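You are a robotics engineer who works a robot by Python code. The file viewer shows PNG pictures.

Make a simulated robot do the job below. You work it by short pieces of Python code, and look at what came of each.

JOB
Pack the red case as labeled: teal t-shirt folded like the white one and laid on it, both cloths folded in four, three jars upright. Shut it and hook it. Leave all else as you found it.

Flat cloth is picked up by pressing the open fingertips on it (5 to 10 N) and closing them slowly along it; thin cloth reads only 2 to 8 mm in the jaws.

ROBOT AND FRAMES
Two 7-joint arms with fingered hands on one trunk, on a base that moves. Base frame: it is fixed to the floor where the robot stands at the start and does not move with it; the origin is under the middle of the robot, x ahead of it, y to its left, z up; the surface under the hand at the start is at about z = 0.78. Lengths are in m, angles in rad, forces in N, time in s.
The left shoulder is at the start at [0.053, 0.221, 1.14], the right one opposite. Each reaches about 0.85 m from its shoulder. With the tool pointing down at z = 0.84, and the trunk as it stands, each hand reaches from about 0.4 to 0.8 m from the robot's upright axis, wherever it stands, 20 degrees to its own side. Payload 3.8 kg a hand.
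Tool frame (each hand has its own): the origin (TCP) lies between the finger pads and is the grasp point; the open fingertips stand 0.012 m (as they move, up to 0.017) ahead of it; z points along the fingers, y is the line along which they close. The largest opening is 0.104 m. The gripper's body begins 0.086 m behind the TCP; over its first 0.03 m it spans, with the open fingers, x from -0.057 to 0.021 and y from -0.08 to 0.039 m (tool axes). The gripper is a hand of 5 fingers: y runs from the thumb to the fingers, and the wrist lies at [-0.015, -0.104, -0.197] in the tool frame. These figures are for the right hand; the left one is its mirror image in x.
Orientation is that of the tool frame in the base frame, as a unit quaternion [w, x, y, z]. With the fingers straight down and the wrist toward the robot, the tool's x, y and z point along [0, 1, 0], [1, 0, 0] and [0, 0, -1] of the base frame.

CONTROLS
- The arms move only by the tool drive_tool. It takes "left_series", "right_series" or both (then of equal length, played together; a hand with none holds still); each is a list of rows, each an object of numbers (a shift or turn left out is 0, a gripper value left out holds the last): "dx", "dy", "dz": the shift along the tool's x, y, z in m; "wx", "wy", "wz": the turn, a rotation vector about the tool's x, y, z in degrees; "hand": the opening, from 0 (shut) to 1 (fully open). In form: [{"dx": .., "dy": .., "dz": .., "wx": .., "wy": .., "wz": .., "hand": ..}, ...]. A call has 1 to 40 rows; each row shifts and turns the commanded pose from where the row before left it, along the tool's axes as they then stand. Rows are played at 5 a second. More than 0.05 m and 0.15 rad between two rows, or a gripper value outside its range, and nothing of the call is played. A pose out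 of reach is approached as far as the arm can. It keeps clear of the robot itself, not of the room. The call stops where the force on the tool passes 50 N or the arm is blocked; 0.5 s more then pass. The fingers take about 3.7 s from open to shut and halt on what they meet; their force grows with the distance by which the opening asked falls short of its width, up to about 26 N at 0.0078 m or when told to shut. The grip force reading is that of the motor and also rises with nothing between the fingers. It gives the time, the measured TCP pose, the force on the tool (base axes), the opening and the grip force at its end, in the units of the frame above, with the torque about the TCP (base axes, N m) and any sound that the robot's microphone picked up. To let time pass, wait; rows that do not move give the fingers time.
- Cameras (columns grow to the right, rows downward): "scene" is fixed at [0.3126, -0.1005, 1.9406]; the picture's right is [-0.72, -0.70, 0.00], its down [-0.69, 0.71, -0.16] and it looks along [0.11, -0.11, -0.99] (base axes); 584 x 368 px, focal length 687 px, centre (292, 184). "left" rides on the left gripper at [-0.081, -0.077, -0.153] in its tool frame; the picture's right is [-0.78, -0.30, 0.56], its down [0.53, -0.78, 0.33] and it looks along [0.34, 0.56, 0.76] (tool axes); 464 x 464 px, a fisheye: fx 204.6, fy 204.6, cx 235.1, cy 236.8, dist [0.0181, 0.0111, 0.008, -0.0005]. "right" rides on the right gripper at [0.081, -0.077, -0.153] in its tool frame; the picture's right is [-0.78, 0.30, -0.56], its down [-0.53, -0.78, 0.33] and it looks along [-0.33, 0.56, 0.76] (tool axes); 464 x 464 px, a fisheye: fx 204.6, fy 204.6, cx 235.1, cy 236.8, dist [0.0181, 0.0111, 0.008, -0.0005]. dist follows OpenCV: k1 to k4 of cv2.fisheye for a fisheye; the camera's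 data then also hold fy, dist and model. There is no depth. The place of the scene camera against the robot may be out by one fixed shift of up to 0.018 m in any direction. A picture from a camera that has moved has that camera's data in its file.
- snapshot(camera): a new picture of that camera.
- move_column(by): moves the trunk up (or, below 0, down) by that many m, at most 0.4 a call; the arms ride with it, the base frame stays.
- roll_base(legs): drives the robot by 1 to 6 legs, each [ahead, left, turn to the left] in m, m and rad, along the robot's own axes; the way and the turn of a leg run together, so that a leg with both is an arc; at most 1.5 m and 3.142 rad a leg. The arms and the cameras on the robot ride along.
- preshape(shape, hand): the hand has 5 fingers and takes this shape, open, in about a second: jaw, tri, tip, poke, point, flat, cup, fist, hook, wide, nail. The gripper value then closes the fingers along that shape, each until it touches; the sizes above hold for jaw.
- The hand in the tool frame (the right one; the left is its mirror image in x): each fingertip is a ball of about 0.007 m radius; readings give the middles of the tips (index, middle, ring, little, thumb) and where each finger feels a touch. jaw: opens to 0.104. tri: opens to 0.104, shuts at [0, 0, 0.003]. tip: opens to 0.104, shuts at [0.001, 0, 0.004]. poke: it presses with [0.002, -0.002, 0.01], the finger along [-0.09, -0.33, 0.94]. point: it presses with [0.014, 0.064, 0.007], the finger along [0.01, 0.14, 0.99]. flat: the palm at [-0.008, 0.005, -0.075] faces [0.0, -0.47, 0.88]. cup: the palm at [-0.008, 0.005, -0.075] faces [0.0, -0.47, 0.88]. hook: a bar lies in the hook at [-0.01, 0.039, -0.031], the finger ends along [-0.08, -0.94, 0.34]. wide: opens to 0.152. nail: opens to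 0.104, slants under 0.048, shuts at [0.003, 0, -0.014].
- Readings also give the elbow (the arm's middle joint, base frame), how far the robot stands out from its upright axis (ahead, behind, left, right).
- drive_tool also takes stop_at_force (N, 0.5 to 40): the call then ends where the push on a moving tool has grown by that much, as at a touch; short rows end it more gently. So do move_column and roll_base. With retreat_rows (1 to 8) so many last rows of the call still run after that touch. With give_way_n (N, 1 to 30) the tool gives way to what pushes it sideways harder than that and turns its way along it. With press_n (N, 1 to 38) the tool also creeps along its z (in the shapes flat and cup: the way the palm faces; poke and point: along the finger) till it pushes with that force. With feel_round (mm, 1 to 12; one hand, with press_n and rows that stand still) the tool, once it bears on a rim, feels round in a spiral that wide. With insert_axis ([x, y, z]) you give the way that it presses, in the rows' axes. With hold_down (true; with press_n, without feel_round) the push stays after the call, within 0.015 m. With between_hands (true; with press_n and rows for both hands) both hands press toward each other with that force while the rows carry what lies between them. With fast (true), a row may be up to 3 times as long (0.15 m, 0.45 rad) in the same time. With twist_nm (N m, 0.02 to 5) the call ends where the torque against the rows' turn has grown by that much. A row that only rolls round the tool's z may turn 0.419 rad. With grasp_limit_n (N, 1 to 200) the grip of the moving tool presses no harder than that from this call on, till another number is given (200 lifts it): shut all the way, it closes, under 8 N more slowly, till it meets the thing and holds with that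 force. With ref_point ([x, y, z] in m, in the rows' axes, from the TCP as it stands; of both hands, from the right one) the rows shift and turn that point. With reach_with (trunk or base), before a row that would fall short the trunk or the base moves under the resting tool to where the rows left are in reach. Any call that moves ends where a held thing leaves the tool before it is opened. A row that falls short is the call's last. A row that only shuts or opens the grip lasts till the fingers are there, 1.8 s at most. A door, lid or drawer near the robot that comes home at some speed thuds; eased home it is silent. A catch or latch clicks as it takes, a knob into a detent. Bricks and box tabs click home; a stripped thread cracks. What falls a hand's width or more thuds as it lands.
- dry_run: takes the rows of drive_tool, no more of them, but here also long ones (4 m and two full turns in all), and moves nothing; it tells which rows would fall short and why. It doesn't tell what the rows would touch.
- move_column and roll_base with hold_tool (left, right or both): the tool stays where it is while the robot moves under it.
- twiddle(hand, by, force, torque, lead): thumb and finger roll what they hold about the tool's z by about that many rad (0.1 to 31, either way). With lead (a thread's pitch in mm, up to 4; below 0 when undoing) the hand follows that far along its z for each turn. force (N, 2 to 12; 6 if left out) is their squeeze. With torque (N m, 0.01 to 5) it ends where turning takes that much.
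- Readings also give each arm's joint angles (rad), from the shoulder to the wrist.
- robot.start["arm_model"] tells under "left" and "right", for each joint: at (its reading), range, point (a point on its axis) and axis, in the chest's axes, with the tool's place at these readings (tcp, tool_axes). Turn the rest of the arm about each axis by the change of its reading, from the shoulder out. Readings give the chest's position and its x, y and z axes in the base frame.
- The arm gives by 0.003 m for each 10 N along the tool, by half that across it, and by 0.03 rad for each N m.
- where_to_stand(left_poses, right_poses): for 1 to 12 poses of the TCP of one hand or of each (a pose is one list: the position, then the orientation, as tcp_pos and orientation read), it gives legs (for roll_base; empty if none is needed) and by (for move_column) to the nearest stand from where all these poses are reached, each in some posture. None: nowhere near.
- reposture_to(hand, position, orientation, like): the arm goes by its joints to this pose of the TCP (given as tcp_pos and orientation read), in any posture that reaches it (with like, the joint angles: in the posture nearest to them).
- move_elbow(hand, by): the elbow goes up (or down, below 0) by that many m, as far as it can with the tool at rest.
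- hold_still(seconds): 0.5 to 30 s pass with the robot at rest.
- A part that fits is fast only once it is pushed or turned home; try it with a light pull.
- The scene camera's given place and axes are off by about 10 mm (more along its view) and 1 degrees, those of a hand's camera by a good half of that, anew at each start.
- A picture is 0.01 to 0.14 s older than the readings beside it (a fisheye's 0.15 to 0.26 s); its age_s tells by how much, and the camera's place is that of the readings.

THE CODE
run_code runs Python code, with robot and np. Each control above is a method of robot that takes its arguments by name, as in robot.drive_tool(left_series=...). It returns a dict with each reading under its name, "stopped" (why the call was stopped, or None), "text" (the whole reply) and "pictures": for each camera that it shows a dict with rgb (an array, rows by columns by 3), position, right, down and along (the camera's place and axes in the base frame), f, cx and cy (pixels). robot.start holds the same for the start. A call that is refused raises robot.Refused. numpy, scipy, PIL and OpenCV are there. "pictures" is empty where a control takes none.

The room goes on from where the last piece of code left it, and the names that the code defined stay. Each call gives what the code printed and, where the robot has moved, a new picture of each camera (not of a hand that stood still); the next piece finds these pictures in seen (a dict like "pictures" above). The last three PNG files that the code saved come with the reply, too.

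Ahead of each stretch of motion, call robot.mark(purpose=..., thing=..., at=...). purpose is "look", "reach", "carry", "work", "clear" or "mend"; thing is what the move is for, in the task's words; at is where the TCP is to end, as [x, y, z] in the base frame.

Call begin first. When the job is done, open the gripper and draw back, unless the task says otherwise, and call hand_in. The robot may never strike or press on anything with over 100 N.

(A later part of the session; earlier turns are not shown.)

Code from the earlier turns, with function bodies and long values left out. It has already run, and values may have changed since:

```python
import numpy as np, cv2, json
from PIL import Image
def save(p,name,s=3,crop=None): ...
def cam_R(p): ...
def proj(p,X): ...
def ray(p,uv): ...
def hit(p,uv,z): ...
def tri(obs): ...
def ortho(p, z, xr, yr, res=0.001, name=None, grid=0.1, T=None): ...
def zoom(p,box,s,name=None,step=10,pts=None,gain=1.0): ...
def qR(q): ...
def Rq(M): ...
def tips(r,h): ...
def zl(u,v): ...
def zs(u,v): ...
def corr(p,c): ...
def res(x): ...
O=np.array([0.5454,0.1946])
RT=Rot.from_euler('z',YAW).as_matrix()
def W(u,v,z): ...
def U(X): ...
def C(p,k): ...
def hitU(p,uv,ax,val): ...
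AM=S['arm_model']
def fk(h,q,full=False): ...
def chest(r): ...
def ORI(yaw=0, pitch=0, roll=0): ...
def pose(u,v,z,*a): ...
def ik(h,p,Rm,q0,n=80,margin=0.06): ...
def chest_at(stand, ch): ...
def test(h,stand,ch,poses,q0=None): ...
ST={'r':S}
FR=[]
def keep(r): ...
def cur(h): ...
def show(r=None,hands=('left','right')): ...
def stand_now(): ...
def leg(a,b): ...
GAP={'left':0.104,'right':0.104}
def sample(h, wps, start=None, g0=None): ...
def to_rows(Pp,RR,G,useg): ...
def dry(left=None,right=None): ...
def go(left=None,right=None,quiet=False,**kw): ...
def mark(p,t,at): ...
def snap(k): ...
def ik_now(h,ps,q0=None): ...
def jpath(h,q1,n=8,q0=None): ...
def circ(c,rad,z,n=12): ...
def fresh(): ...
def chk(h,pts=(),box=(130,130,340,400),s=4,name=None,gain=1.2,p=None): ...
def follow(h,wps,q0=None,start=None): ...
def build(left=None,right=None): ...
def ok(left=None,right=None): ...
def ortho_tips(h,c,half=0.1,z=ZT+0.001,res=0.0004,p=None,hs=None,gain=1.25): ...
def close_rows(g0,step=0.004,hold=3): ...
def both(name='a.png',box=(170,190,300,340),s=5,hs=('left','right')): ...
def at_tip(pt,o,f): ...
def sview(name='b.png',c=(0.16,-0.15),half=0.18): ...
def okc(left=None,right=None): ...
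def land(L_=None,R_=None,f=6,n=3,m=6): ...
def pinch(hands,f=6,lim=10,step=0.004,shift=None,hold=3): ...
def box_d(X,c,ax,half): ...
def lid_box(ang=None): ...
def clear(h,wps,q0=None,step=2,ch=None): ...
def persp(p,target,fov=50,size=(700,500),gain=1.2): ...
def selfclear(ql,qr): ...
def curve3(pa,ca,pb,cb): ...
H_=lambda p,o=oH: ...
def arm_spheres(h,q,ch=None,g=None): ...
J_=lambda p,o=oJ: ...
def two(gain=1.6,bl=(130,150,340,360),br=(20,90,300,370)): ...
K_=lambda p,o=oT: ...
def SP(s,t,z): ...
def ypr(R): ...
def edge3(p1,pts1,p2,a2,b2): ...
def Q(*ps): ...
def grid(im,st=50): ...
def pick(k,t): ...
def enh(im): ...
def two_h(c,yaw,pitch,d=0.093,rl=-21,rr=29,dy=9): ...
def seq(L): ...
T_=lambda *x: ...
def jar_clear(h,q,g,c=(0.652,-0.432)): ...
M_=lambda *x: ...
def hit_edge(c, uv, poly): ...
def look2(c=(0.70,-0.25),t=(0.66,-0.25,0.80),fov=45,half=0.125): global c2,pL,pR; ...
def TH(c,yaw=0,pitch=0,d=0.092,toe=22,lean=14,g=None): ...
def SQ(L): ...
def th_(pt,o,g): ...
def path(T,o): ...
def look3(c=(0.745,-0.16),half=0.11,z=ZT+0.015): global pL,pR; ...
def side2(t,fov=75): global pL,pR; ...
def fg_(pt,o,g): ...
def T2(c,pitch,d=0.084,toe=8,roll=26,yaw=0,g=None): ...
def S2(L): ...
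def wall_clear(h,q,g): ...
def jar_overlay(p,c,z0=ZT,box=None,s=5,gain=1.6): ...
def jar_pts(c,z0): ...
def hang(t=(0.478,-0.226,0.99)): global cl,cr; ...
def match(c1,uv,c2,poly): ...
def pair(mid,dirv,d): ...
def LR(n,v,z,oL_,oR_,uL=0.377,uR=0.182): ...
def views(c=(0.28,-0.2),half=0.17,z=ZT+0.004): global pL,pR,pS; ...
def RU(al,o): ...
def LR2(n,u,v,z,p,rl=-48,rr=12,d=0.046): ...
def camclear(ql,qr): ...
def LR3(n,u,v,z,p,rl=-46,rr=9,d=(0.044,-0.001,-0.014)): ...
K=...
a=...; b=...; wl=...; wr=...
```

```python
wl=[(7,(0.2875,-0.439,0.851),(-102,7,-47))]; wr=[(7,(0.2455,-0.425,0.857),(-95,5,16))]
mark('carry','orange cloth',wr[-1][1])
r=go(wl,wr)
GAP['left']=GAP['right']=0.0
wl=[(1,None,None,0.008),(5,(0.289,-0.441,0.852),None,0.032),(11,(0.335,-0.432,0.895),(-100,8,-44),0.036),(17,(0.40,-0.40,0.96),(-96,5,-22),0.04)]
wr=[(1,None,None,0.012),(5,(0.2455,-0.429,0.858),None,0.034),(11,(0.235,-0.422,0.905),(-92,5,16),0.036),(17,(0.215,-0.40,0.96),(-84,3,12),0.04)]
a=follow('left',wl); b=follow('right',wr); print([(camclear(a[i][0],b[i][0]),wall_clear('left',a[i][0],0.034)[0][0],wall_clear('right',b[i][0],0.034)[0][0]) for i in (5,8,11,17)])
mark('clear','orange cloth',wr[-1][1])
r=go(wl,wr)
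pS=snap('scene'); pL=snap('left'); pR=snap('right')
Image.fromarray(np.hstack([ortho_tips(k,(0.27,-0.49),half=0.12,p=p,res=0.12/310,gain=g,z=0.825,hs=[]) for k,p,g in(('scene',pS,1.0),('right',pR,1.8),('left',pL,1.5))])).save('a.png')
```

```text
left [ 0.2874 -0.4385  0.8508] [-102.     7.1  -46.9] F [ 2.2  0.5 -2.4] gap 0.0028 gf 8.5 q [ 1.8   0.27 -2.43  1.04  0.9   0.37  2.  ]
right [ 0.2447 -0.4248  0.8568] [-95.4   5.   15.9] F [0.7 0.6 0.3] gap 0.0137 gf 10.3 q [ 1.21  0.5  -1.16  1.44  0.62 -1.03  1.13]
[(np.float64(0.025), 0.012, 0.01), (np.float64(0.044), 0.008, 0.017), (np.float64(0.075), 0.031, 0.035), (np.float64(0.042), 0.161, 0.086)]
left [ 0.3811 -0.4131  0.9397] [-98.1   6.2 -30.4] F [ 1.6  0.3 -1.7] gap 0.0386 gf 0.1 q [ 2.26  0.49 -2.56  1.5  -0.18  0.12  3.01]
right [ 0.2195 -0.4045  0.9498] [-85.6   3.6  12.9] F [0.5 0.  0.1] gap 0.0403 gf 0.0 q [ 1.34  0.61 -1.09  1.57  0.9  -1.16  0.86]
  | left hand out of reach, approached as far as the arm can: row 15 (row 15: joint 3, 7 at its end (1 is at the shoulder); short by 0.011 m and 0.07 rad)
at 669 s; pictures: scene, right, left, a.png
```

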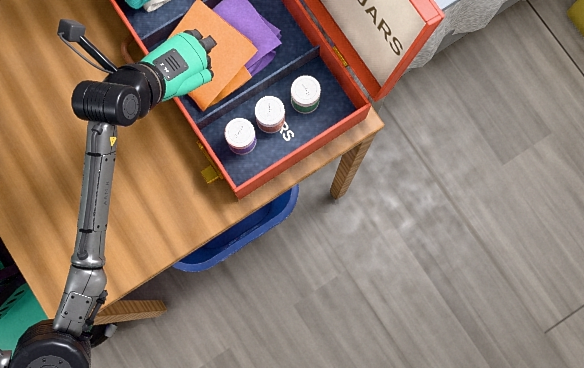

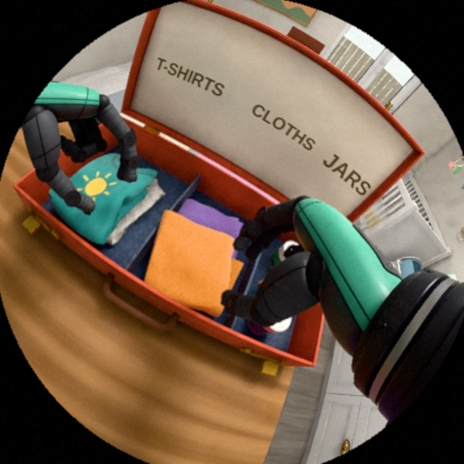

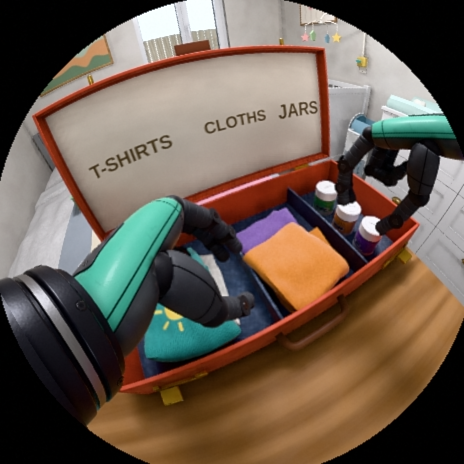

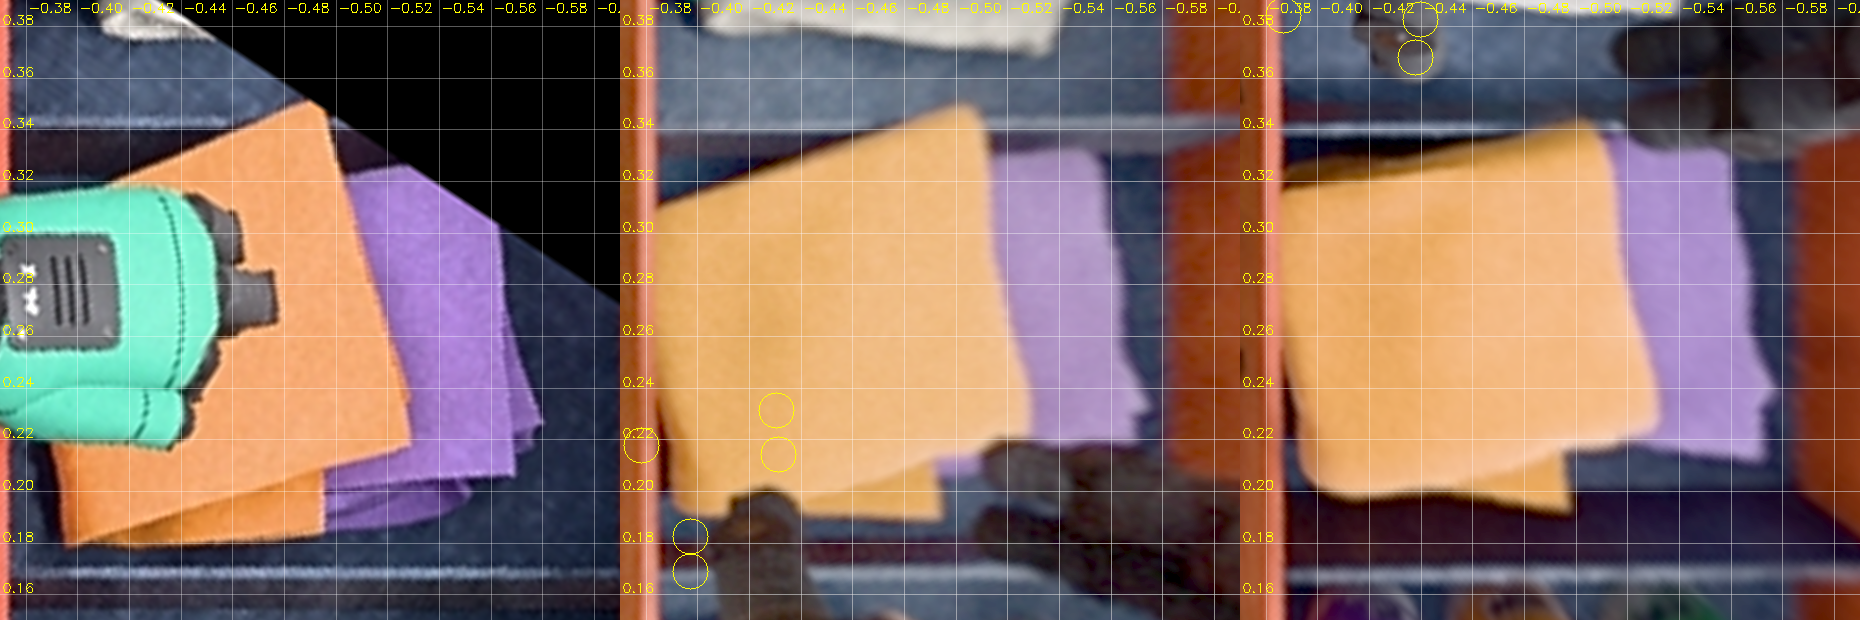

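```python
q0=np.array(ST['r']['left_joint angles']); qr=np.array(ST['r']['right_joint angles'])
q1,e=ik_now('left',(0.52,-0.23,0.96,-95,5,-10),np.array([1.1,0.9,-0.6,2.1,1.2,-1.3,0.6])); print(q1.round(2),e)
c,Rc_=chest(ST['r'])
for s in np.linspace(0,1,9):
    q=q0+(q1-q0)*s; p,Rm=fk('left',q); print(round(s,2),U(c+Rc_@p).round(3),ypr(Rc_@Rm).round(0),selfclear(q,qr),wall_clear('left',q,0.04)[0])
a,cl=persp(pL,(0.30,-0.68,1.12),fov=45,size=(900,450),gain=1.3); b,cr=persp(pR,(0.30,-0.68,1.12),fov=45,size=(900,450),gain=1.5)
Image.fromarray(np.vstack([grid(a),grid(b)])).save('a.png'); print(U(cl['position']),U(cr['position']))
```

```text
[ 0.7   1.37 -0.51  2.33  1.06 -1.09  0.89] 0.00026520012776846854
0.0 [ 0.382 -0.414  0.941] [-98.   6. -30.] (np.float64(0.09), 'cam', 'cam') (0.066, 'front')
0.12 [ 0.318 -0.388  0.936] [-98.  10. -41.] (np.float64(0.059), 'finger', 'finger') (0.057, 'front')
0.25 [ 0.295 -0.374  0.949] [-94.  13. -48.] (np.float64(0.044), 'finger', 'finger') (0.058, 'front')
0.38 [ 0.305 -0.369  0.963] [-88.  14. -51.] (np.float64(0.061), 'finger', 'finger') (0.067, 'front')
0.5 [ 0.34  -0.363  0.971] [-82.  14. -49.] (np.float64(0.097), 'cam', 'cam') (0.073, 'front')
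0.62 [ 0.388 -0.349  0.971] [-80.  13. -44.] (np.float64(0.124), 'cam', 'cam') (0.073, 'front')
0.75 [ 0.438 -0.322  0.966] [-81.  12. -35.] (np.float64(0.156), 'cam', 'cam') (0.076, 'front')
0.88 [ 0.484 -0.281  0.962] [-86.  10. -23.] (np.float64(0.189), 'cam', 'cam') (0.094, 'front')
1.0 [ 0.52 -0.23  0.96] [-95.   5. -10.] (np.float64(0.223), 'cam', 'cam') (0.13, 'front')
[ 0.4024 -0.3205  1.0998] [ 0.2598 -0.3149  1.11  ]
at 669 s; pictures: a.png
```

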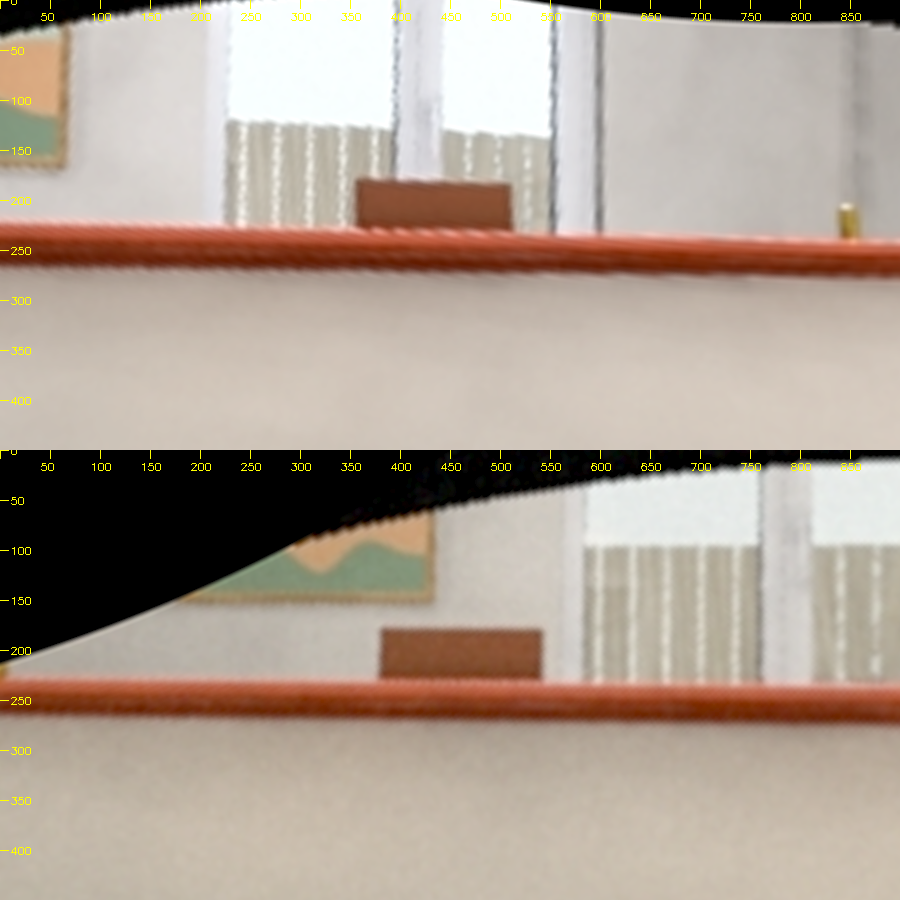

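```python
from PIL import Image
pS=snap('scene'); pL=snap('left'); pR=snap('right')
Image.fromarray(cv2.resize(pS['rgb'],None,fx=2,fy=2,interpolation=cv2.INTER_CUBIC)).save('/tmp/a.png')
Image.fromarray(np.hstack([cv2.resize(p['rgb'],None,fx=1.7,fy=1.7,interpolation=cv2.INTER_CUBIC) for p in (pL,pR)])).save('/tmp/b.png')
```

```text
at 669 s; pictures: a.png, b.png
```

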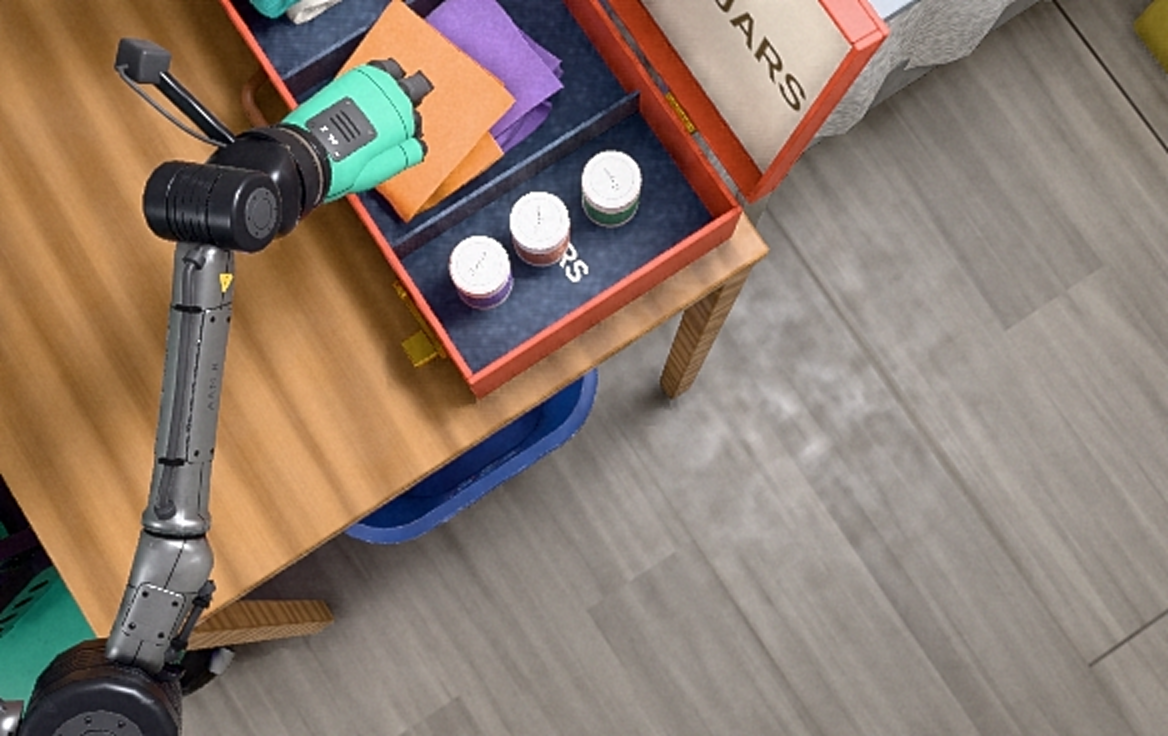

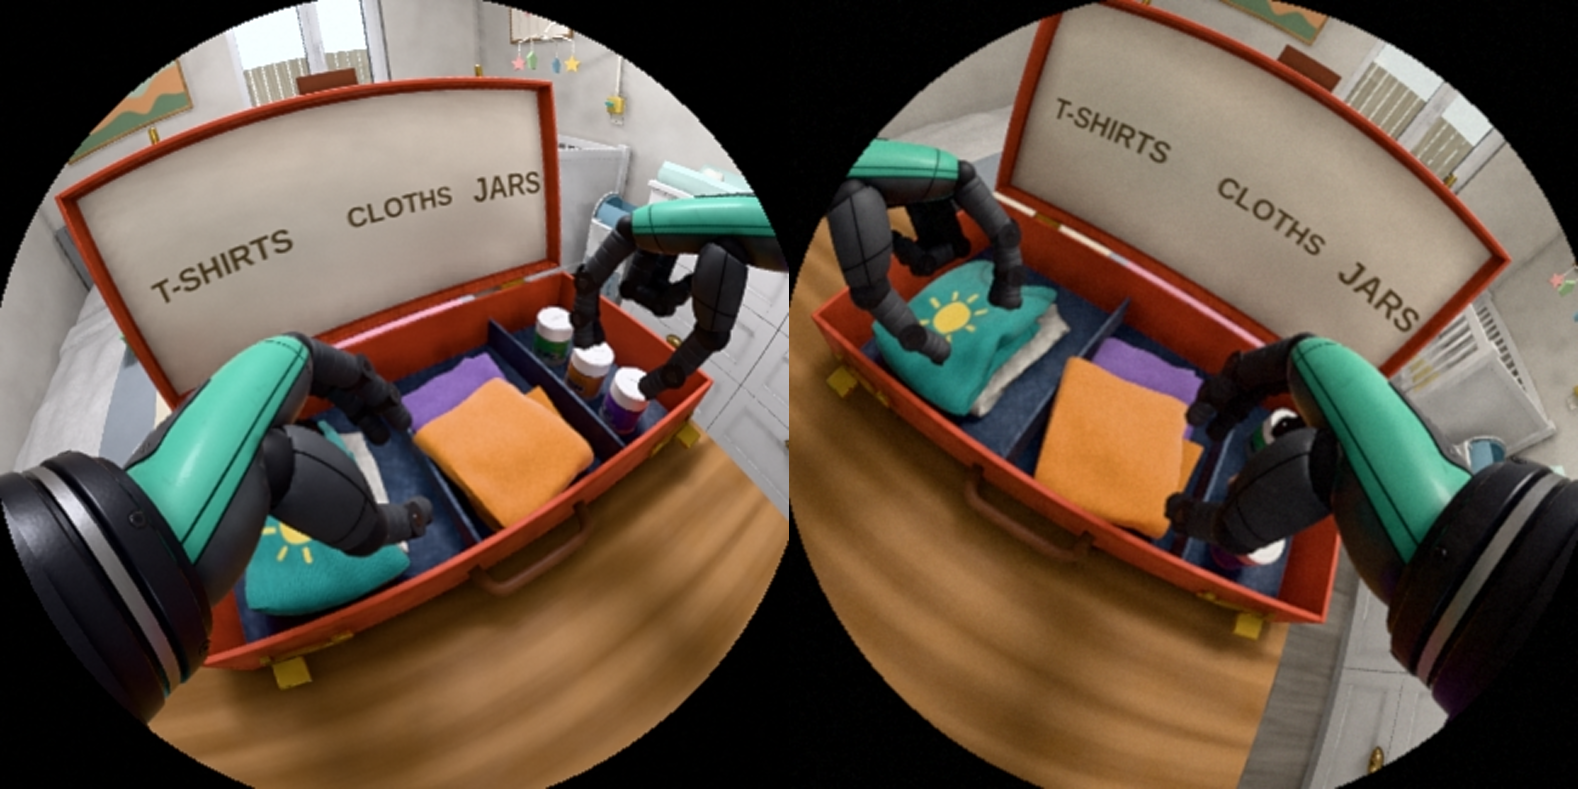

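```python
a,cl=persp(pL,(0.27,-0.46,0.82),fov=55,size=(750,560)); b,cr=persp(pR,(0.27,-0.46,0.82),fov=60,size=(750,560))
Image.fromarray(np.hstack([grid(a),grid(b)])).save('/tmp/a.png')
a,tl=persp(pL,(0.30,-0.69,1.12),fov=25,size=(750,500),gain=1.5); b,tr=persp(pR,(0.30,-0.69,1.12),fov=25,size=(750,500),gain=1.5)
Image.fromarray(np.hstack([grid(a),grid(b)])).save('/tmp/b.png')
print(U(pL['position']),U(pR['position']))
```

```text
[ 0.4024 -0.3205  1.0998] [ 0.2598 -0.3149  1.11  ]
at 669 s; pictures: a.png, b.png
```

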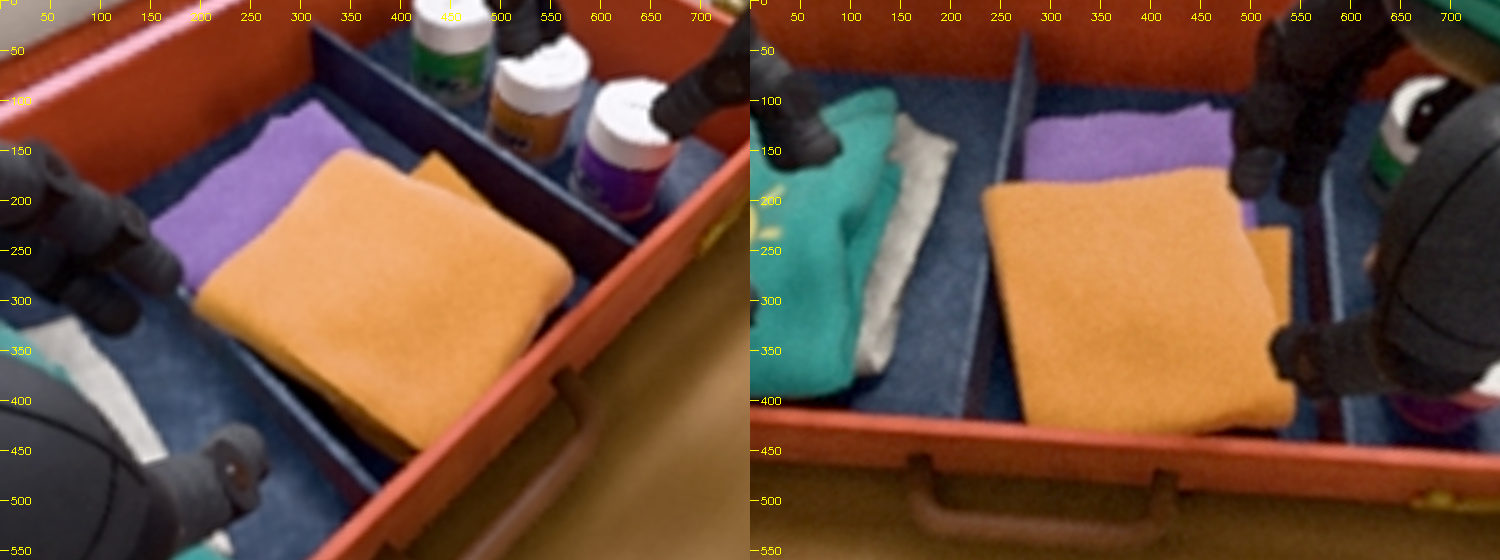

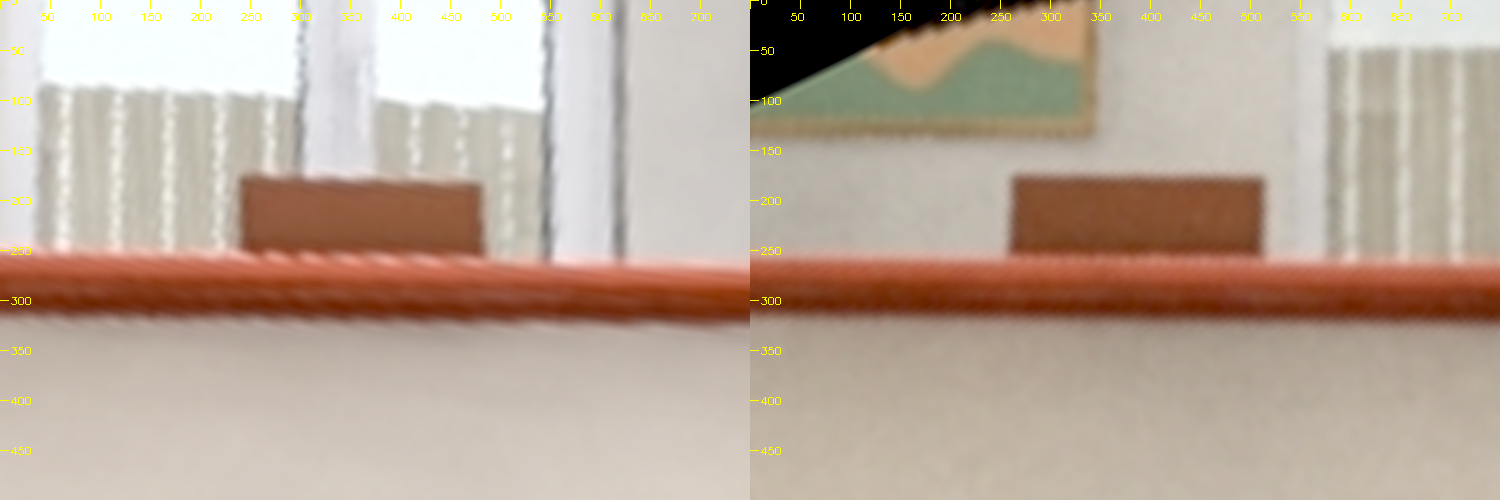

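```python
for a_,b_ in [((240,175),(262,177)),((483,184),(515,177))]:
    X,res=tri([(tl,a_),(tr,b_)]); print(U(X).round(4),res)
ims=[];cams={}
for nm,t in [('pegfar',(0.51,-0.69,1.125)),('pegnear',(0.09,-0.69,1.125))]:
    row=[]
    for k,p in (('L',pL),('R',pR)):
        a,c=persp(p,t,fov=30,size=(700,400),gain=1.5); cams[nm+k]=c; row.append(grid(a))
    ims.append(np.hstack(row))
Image.fromarray(np.vstack(ims)).save('/tmp/a.png')
print([(f[0],f[2]['clock']) for f in FR if f[0]!='scene'][-140:])
```

```text
[ 0.3282 -0.7052  1.1377] [[0.0, 0.4], [-0.0, -0.4]]
[ 0.2692 -0.704   1.137 ] [[-0.0, -0.0], [0.0, 0.0]]
[('left', 406.2), ('right', 409.8), ('left', 409.8), ('right', 409.8), ('left', 409.8), ('right', 412.9), ('left', 412.9), ('right', 412.9), ('left', 412.9), ('right', 417.1), ('left', 417.1), ('right', 417.1), ('left', 417.1), ('right', 421.3), ('left', 421.3), ('left', 421.3), ('right', 421.3), ('left', 423.4), ('right', 423.4), ('left', 425.0), ('right', 425.0), ('left', 426.5), ('right', 426.5), ('left', 429.9), ('right', 429.9), ('left', 432.8), ('right', 432.8), ('left', 438.0), ('right', 438.0), ('left', 444.3), ('right', 444.3), ('left', 447.0), ('right', 447.0), ('left', 452.4), ('right', 452.4), ('left', 456.2), ('right', 456.2), ('left', 458.0), ('right', 458.0), ('left', 463.8), ('right', 463.8), ('left', 469.3), ('right', 469.3), ('left', 472.2), ('right', 472.2), ('left', 476.3), ('right', 476.3), ('left', 478.2), ('right', 478.2), ('left', 482.0), ('right', 482.0), ('left', 485.4), ('right', 485.4), ('left', 488.8), ('right', 488.8), ('left', 491.5), ('right', 491.5), ('left', 493.9), ('right', 493.9), ('left', 498.4), ('right', 498.4), ('left', 500.8), ('right', 500.8), ('left', 509.0), ('right', 509.0), ('left', 514.1), ('right', 514.1), ('left',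 516.8), ('right', 516.8), ('left', 521.5), ('right', 521.5), ('left', 525.6), ('right', 525.6), ('left', 530.7), ('right', 530.7), ('left', 535.0), ('right', 535.0), ('left', 540.6), ('left', 543.1), ('right', 543.1), ('left', 547.8), ('right', 547.8), ('right', 550.6), ('left', 550.6), ('right', 553.7), ('left', 553.7), ('right', 558.7), ('left', 558.7), ('left', 565.6), ('right', 565.6), ('left', 568.3), ('right', 568.3), ('left', 570.5), ('right', 570.5), ('left', 573.1), ('right', 573.1), ('left', 576.0), ('right', 576.0), ('left', 579.8), ('right', 579.8), ('left', 584.5), ('right', 584.5), ('left', 589.7), ('right', 589.7), ('left', 596.6), ('right', 596.6), ('left', 600.2), ('right', 600.2), ('left', 604.5), ('right', 604.5), ('left', 611.5), ('right', 611.5), ('left', 617.9), ('right', 617.9), ('left', 622.2), ('right', 622.2), ('left', 625.5), ('right', 625.5), ('left', 629.7), ('right', 629.7), ('left', 634.6), ('right', 634.6), ('left', 637.8), ('right', 637.8), ('left', 642.5), ('right', 642.5), ('left', 646.7), ('right', 646.7), ('left', 651.6), ('right', 651.6), ('left', 654.5), ('right', 654.5), ('left', 657.6), ('right', 657.6), ('left', 662.2), ('right', 662.2), ('left', 669.0), ('right', 669.0), ('left', 669.0), ('right', 669.0)]
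at 669 s; pictures: a.png
```

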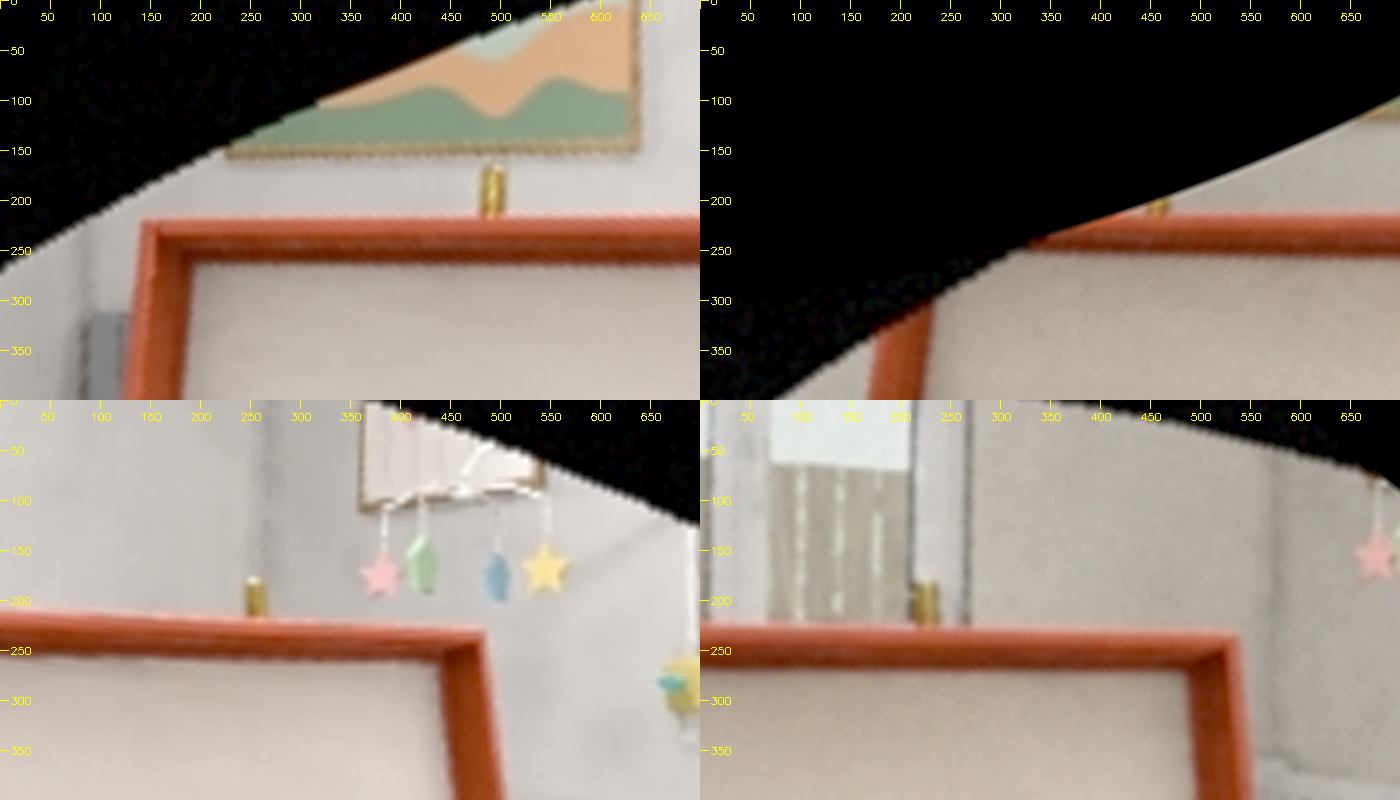

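```python
for a_,b_ in [((255,178),(226,181)),((484,232),(539,234))]:
    X,res=tri([(cams['pegnearL'],a_),(cams['pegnearR'],b_)]); print(U(X).round(4),res)
print(hitU(cams['pegfarL'],(493,165),1,-0.695).round(4),hitU(cams['pegfarL'],(143,220),1,-0.68).round(4))
# best views of each hook: nearest cameras with the hook in the field
def best(t,n=12):
    out=[]
    for k,p,r in FR:
        if k=='scene': continue
        X=W(*t); d=np.linalg.norm(X-p['position']); uv=proj(p,X)
        if np.hypot(uv[0]-235,uv[1]-237)<215: out.append((round(d,3),k,r['clock'],U(p['position']).round(2).tolist()))
    return sorted(set((a,b,c,tuple(d)) for a,b,c,d in out))[:n]
for t in [(0.11,-0.36,0.816),(0.49,-0.36,0.816)]:
    print(t)
    for x in best(t,22): print('  ',x)
```

```text
[ 0.1292 -0.6958  1.1311] [[0.1, 1.8], [-0.1, -2.1]]
[ 0.022  -0.687   1.1144] [[-0.0, -0.3], [0.0, 0.4]]
[ 0.4682 -0.695   1.1347] [ 0.572  -0.68    1.1195]
(0.11, -0.36, 0.816)
   (np.float64(0.126), 'right', 558.7, (0.1, -0.34, 0.94))
   (np.float64(0.156), 'right', 78.1, (0.11, -0.32, 0.97))
   (np.float64(0.197), 'right', 553.7, (0.1, -0.34, 1.01))
   (np.float64(0.212), 'right', 114.9, (0.17, -0.49, 0.97))
   (np.float64(0.215), 'right', 24.6, (0.02, -0.47, 0.98))
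   (np.float64(0.218), 'right', 21.8, (0.02, -0.47, 0.98))
   (np.float64(0.225), 'left', 33.6, (-0.01, -0.46, 0.98))
   (np.float64(0.232), 'right', 600.2, (0.2, -0.26, 1.0))
   (np.float64(0.233), 'right', 604.5, (0.2, -0.26, 1.01))
   (np.float64(0.249), 'right', 74.8, (0.09, -0.18, 0.98))
   (np.float64(0.25), 'right', 65.3, (-0.04, -0.19, 0.93))
   (np.float64(0.258), 'right', 67.1, (-0.06, -0.19, 0.92))
   (np.float64(0.26), 'right', 662.2, (0.29, -0.33, 1.01))
   (np.float64(0.262), 'right', 71.9, (-0.01, -0.17, 0.96))
   (np.float64(0.267), 'right', 654.5, (0.3, -0.32, 1.0))
   (np.float64(0.268), 'right', 86.1, (0.06, -0.31, 1.07))
   (np.float64(0.269), 'right', 86.1, (0.06, -0.31, 1.08))
   (np.float64(0.271), 'right', 550.6, (0.15, -0.25, 1.06))
   (np.float64(0.305), 'left', 662.2, (0.36, -0.34, 0.99))
   (np.float64(0.308), 'left', 21.8, (0.09, -0.21, 1.08))
   (np.float64(0.308), 'left', 654.5, (0.36, -0.33, 1.0))
   (np.float64(0.309), 'left', 24.6, (0.09, -0.21, 1.08))
(0.49, -0.36, 0.816)
   (np.float64(0.17), 'left', 516.8, (0.52, -0.3, 0.97))
   (np.float64(0.188), 'right', 516.8, (0.41, -0.3, 0.97))
   (np.float64(0.189), 'right', 319.6, (0.47, -0.28, 0.98))
   (np.float64(0.202), 'right', 308.5, (0.52, -0.25, 0.98))
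   (np.float64(0.222), 'left', 328.2, (0.44, -0.24, 0.99))
   (np.float64(0.229), 'right', 314.6, (0.47, -0.28, 1.03))
   (np.float64(0.248), 'left', 323.3, (0.46, -0.23, 1.02))
   (np.float64(0.248), 'right', 195.1, (0.56, -0.23, 1.02))
   (np.float64(0.254), 'left', 412.9, (0.65, -0.25, 0.98))
   (np.float64(0.255), 'right', 130.5, (0.44, -0.16, 0.96))
   (np.float64(0.256), 'right', 525.6, (0.66, -0.27, 0.99))
   (np.float64(0.262), 'left', 600.2, (0.26, -0.35, 0.94))
   (np.float64(0.269), 'right', 165.7, (0.43, -0.18, 1.0))
   (np.float64(0.27), 'right', 165.7, (0.43, -0.18, 1.0))
   (np.float64(0.272), 'right', 162.8, (0.53, -0.18, 1.01))
   (np.float64(0.272), 'right', 323.3, (0.36, -0.23, 1.01))
   (np.float64(0.272), 'right', 328.2, (0.36, -0.23, 1.01))
   (np.float64(0.273), 'left', 409.8, (0.67, -0.25, 0.99))
   (np.float64(0.273), 'right', 169.6, (0.47, -0.21, 1.04))
   (np.float64(0.273), 'right', 172.9, (0.47, -0.21, 1.04))
   (np.float64(0.273), 'right', 177.0, (0.47, -0.21, 1.04))
   (np.float64(0.275), 'right', 149.3, (0.52, -0.2, 1.04))
at 669 s; pictures: none, as the robot has not moved
```

```python
HC={}
def face(p,u0,u1,v=-0.363,z0=0.78,z1=0.875,res=0.0002,gain=1.5):
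    us=np.arange(u1,u0,-res); zs=np.arange(z1,z0,-res); uu,zz=np.meshgrid(us,zs)
    X=np.stack([uu,np.full_like(uu,v),zz],-1)@RT.T+np.array([O[0],O[1],0])
    uv=proj(p,X).astype(np.float32)-0.5
    im=cv2.remap(np.ascontiguousarray(p['rgb']),uv[...,0],uv[...,1],cv2.INTER_CUBIC); im=(255*(im/255.)**(1/gain)).astype(np.uint8)
    for u in np.arange(np.ceil(u0*100)/100,u1,0.01):
        x=int((u1-u)/res); cv2.line(im,(x,0),(x,8),(255,255,0),1); cv2.putText(im,'%.2f'%u,(x-14,20),0,.35,(255,255,0),1)
    for z in np.arange(np.ceil(z0*100)/100,z1,0.01):
        y=int((z1-z)/res); cv2.line(im,(0,y),(8,y),(255,255,0),1); cv2.putText(im,'%.2f'%z,(10,y+4),0,.35,(255,255,0),1)
    return im
rows=[]
for grp in [[('right',558.7),('right',78.1),('right',74.8)],[('right',65.3),('right',71.9),('right',600.2)]]:
    row=[]
    for k,t in grp:
        p=pick(k,t); a,c=persp(p,(0.11,-0.358,0.818),fov=np.degrees(2*np.arctan(0.065/np.linalg.norm(W(0.11,-0.358,0.818)-p['position']))),size=(520,420),gain=1.6); HC[(k,t)]=c; row.append(grid(a))
    rows.append(np.hstack(row))
Image.fromarray(np.vstack(rows)).save('/tmp/a.png')
rows=[]
for grp in [[('left',516.8),('right',516.8),('right',319.6)],[('right',308.5),('left',328.2),('right',130.5)]]:
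    row=[]
    for k,t in grp:
        p=pick(k,t); a,c=persp(p,(0.49,-0.358,0.818),fov=np.degrees(2*np.arctan(0.065/np.linalg.norm(W(0.49,-0.358,0.818)-p['position']))),size=(520,420),gain=1.6); HC[(k,t)]=c; row.append(grid(a))
    rows.append(np.hstack(row))
Image.fromarray(np.vstack(rows)).save('/tmp/b.png')
```

```text
at 669 s; pictures: a.png, b.png
```

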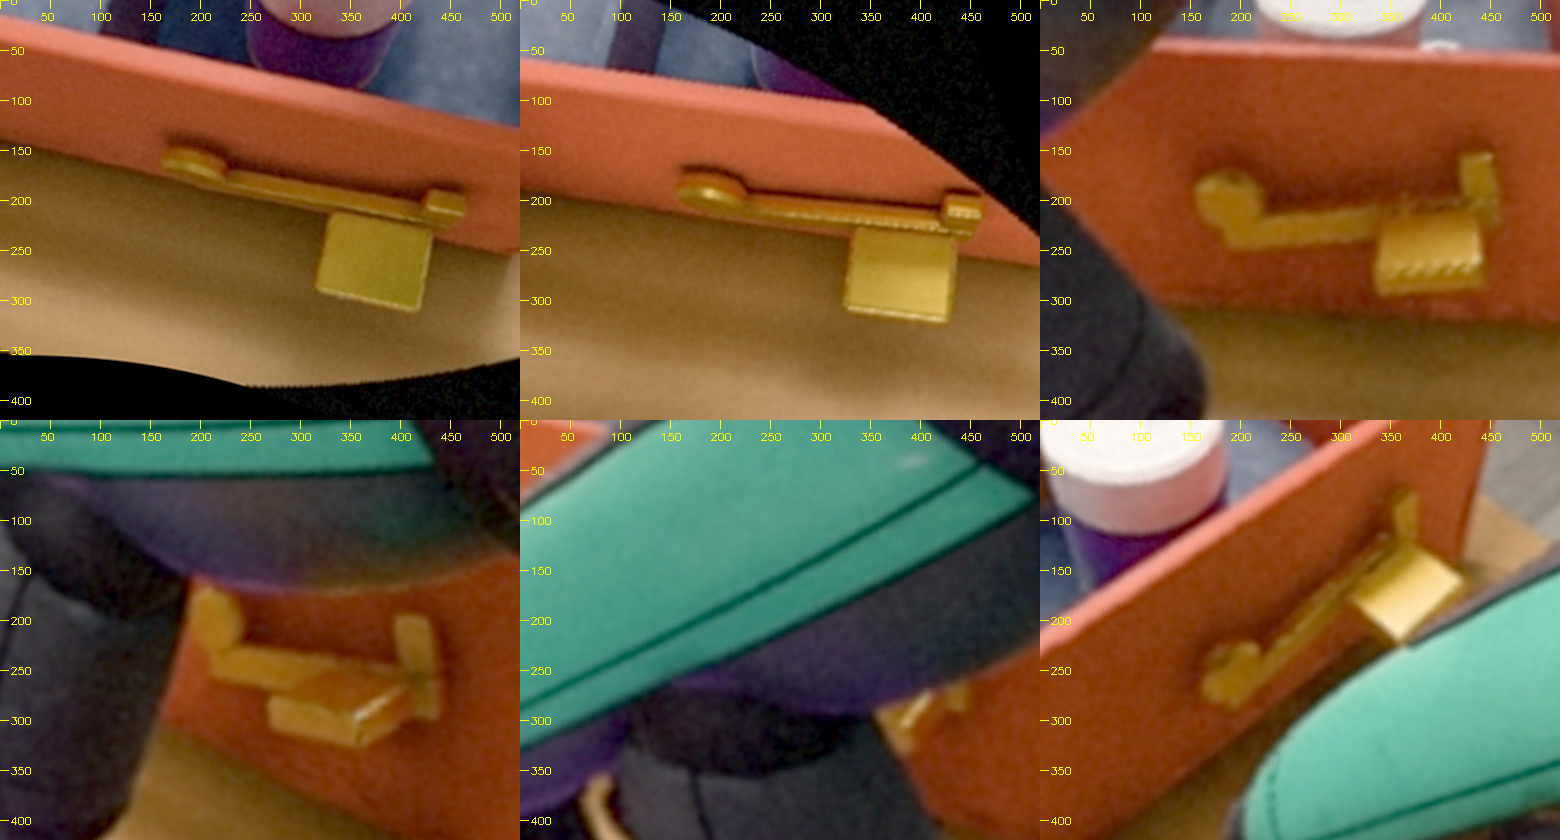

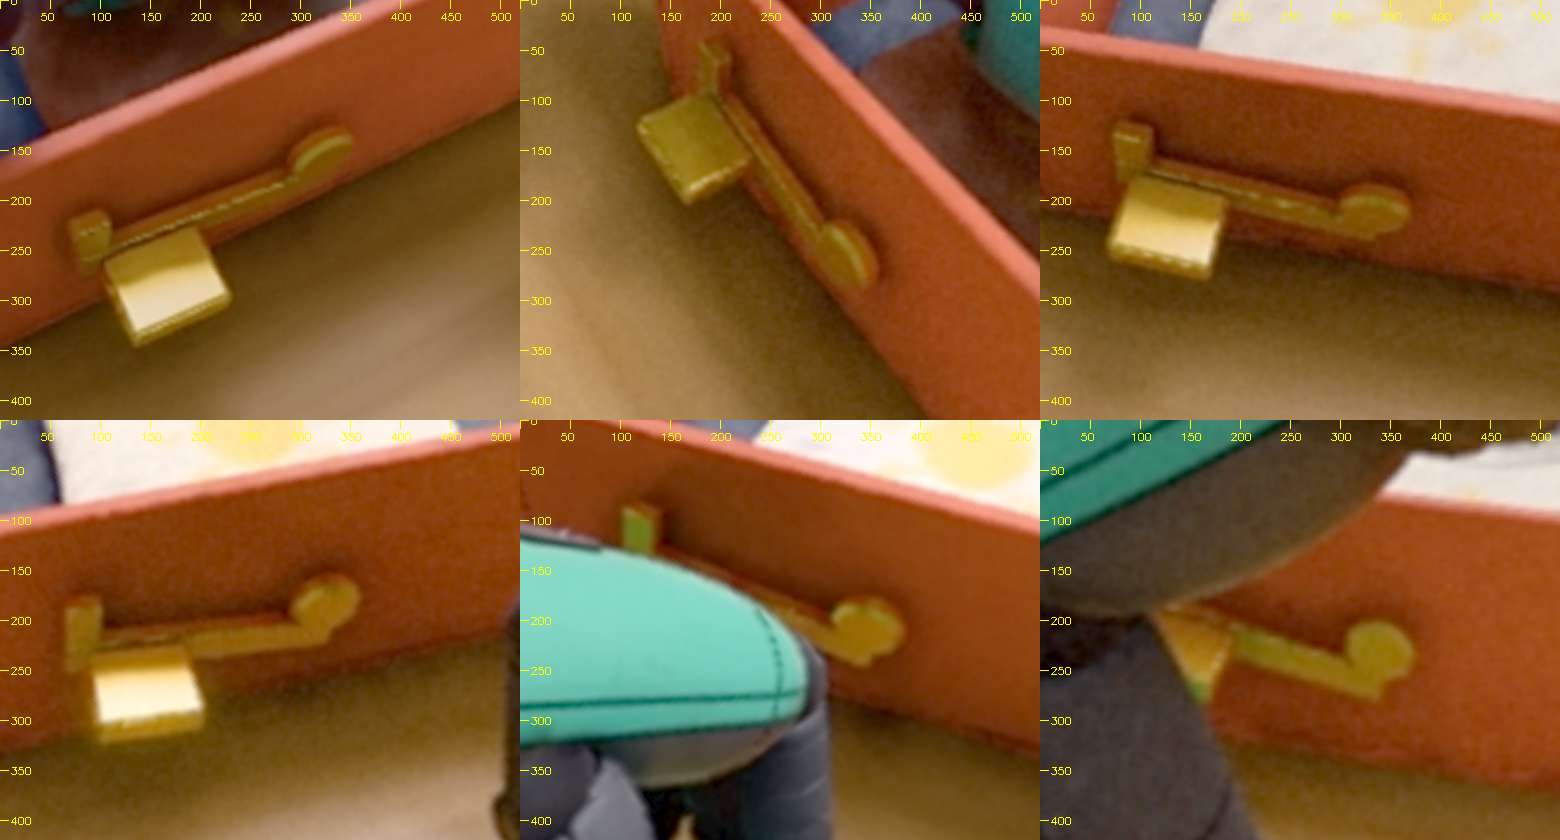

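```python
row1=[face(pick(k,t),0.05,0.16) for k,t in [('right',74.8),('right',78.1),('right',600.2)]]
row2=[face(pick(k,t),0.44,0.55) for k,t in [('right',308.5),('right',319.6),('left',516.8)]]
Image.fromarray(np.vstack([np.hstack([x[:,:549] for x in row1]),np.hstack([x[:,:549] for x in row2])])).save('/tmp/a.png')
def T2(*obs):
    X,res=tri([(HC[k],uv) for k,uv in obs]); print(U(X).round(4),res)
print('near tab outer top corners')
T2((('right',558.7),(317,288)),(('right',78.1),(323,305)),(('right',74.8),(335,262)))
T2((('right',558.7),(418,308)),(('right',78.1),(427,318)),(('right',74.8),(443,258)))
print('near pivot'); T2((('right',558.7),(193,162)),(('right',78.1),(190,192)),(('right',74.8),(187,205)),(('right',600.2),(190,258)))
print('far tab outer top corners')
T2((('left',516.8),(135,335)),(('right',319.6),(68,245)),(('right',308.5),(100,303)))
T2((('left',516.8),(229,290)),(('right',319.6),(173,263)),(('right',308.5),(204,292)))
print('far pivot'); T2((('left',516.8),(322,160)),(('right',319.6),(333,212)),(('right',308.5),(325,185)),(('right',516.8),(325,260)))
```

```text
near tab outer top corners
[ 0.0916 -0.3396  0.819 ] [[1.2, 11.3], [2.0, -12.0], [-4.1, 1.6]]
[ 0.0674 -0.3401  0.8217] [[4.0, 12.7], [2.2, -13.3], [-6.7, 3.0]]
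near pivot
[ 0.1297 -0.3643  0.8118] [[0.0, 13.6], [-0.5, -9.2], [-0.1, 1.9], [-4.8, -4.3]]
far tab outer top corners
[ 0.5315 -0.3396  0.8233] [[-5.1, 11.1], [6.1, -4.0], [3.3, -3.3]]
[ 0.5077 -0.3424  0.814 ] [[-5.4, 9.7], [5.5, -1.1], [2.6, -5.4]]
far pivot
[ 0.4705 -0.363   0.816 ] [[-3.9, 6.4], [6.0, -4.0], [1.8, -1.5], [-2.1, -0.1]]
at 669 s; pictures: a.png
```

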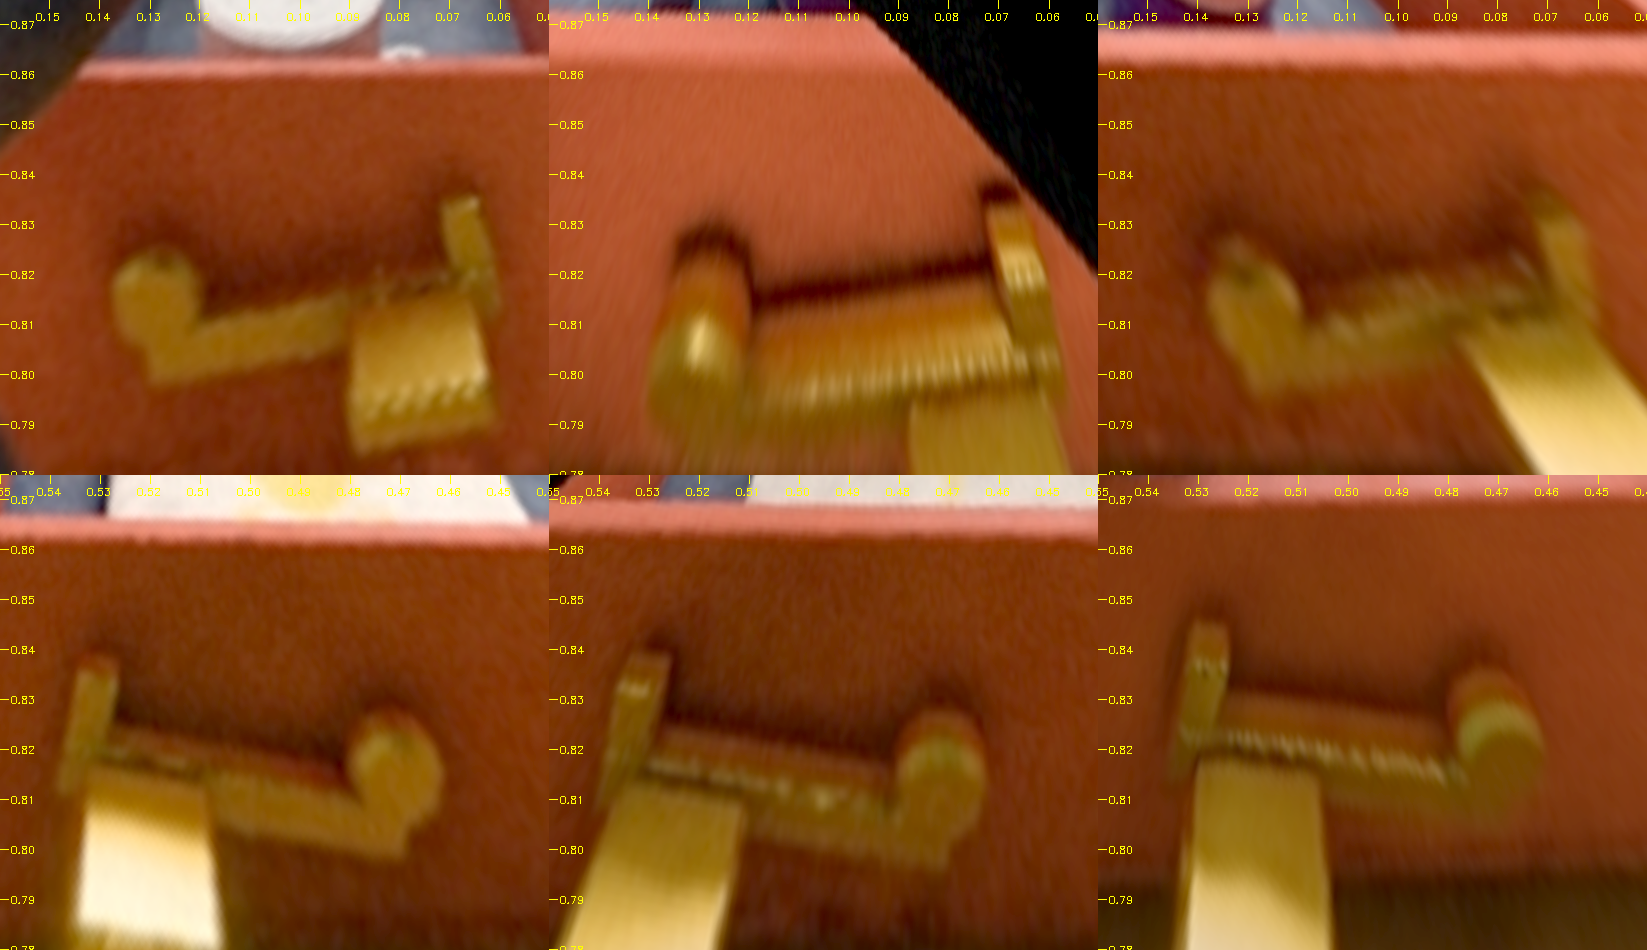

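```python
seenc={}
for k,p,r in FR:
    if 'chest position' not in r: continue
    x,y,a=r['robot x, y, heading']; c=np.array(r['chest position']); A=np.array(r['chest axes'])
    key=(round(c[2],2))
    seenc.setdefault(key,(r['clock'],round((c[0]-x)*np.cos(a)+(c[1]-y)*np.sin(a),4),c[2],round(np.arcsin(-A[0][2]),3),r['trunk travel left (down, up)'],r['stands out']))
for k in sorted(seenc): print(seenc[k])
print(stand_now())
for p_ in (10,20,30,40):
    for h in ('right',):
        r=robot.where_to_stand(**{h+'_poses':[Q(0.2987,-0.70,1.127,-90,p_,0)]}); print(p_,h,r['text'])
print(np.array(AM['right']['point']).round(3))
```

```text
(33.6, np.float64(0.0121), np.float64(1.144), np.float64(0.151), [-0.217, 0.239], [0.68, 0.37, 0.34, 0.54])
(0.0, np.float64(0.0135), np.float64(1.1455), np.float64(0.149), [-0.218, 0.238], [0.57, 0.32, 0.41, 0.58])
(np.float64(0.2977330952419627), np.float64(0.2347139194799497), np.float64(-89.97296643085194))
10 right legs: [[0.0, 0.0, 1.571]]
by: 0.1
20 right legs: [[0.0, 0.0, 1.047]]
by: 0.0
30 right legs: [[0.0, 0.0, 1.047]]
by: 0.0
40 right legs: [[0.0, 0.0, 1.047]]
by: 0.0
[[ 0.04  -0.152  0.   ]
 [ 0.04  -0.221  0.   ]
 [ 0.032 -0.306  0.018]
 [ 0.041 -0.506  0.068]
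 [ 0.143 -0.482  0.099]
 [ 0.334 -0.376  0.143]
 [ 0.374 -0.376  0.105]]
at 669 s; pictures: scene
```

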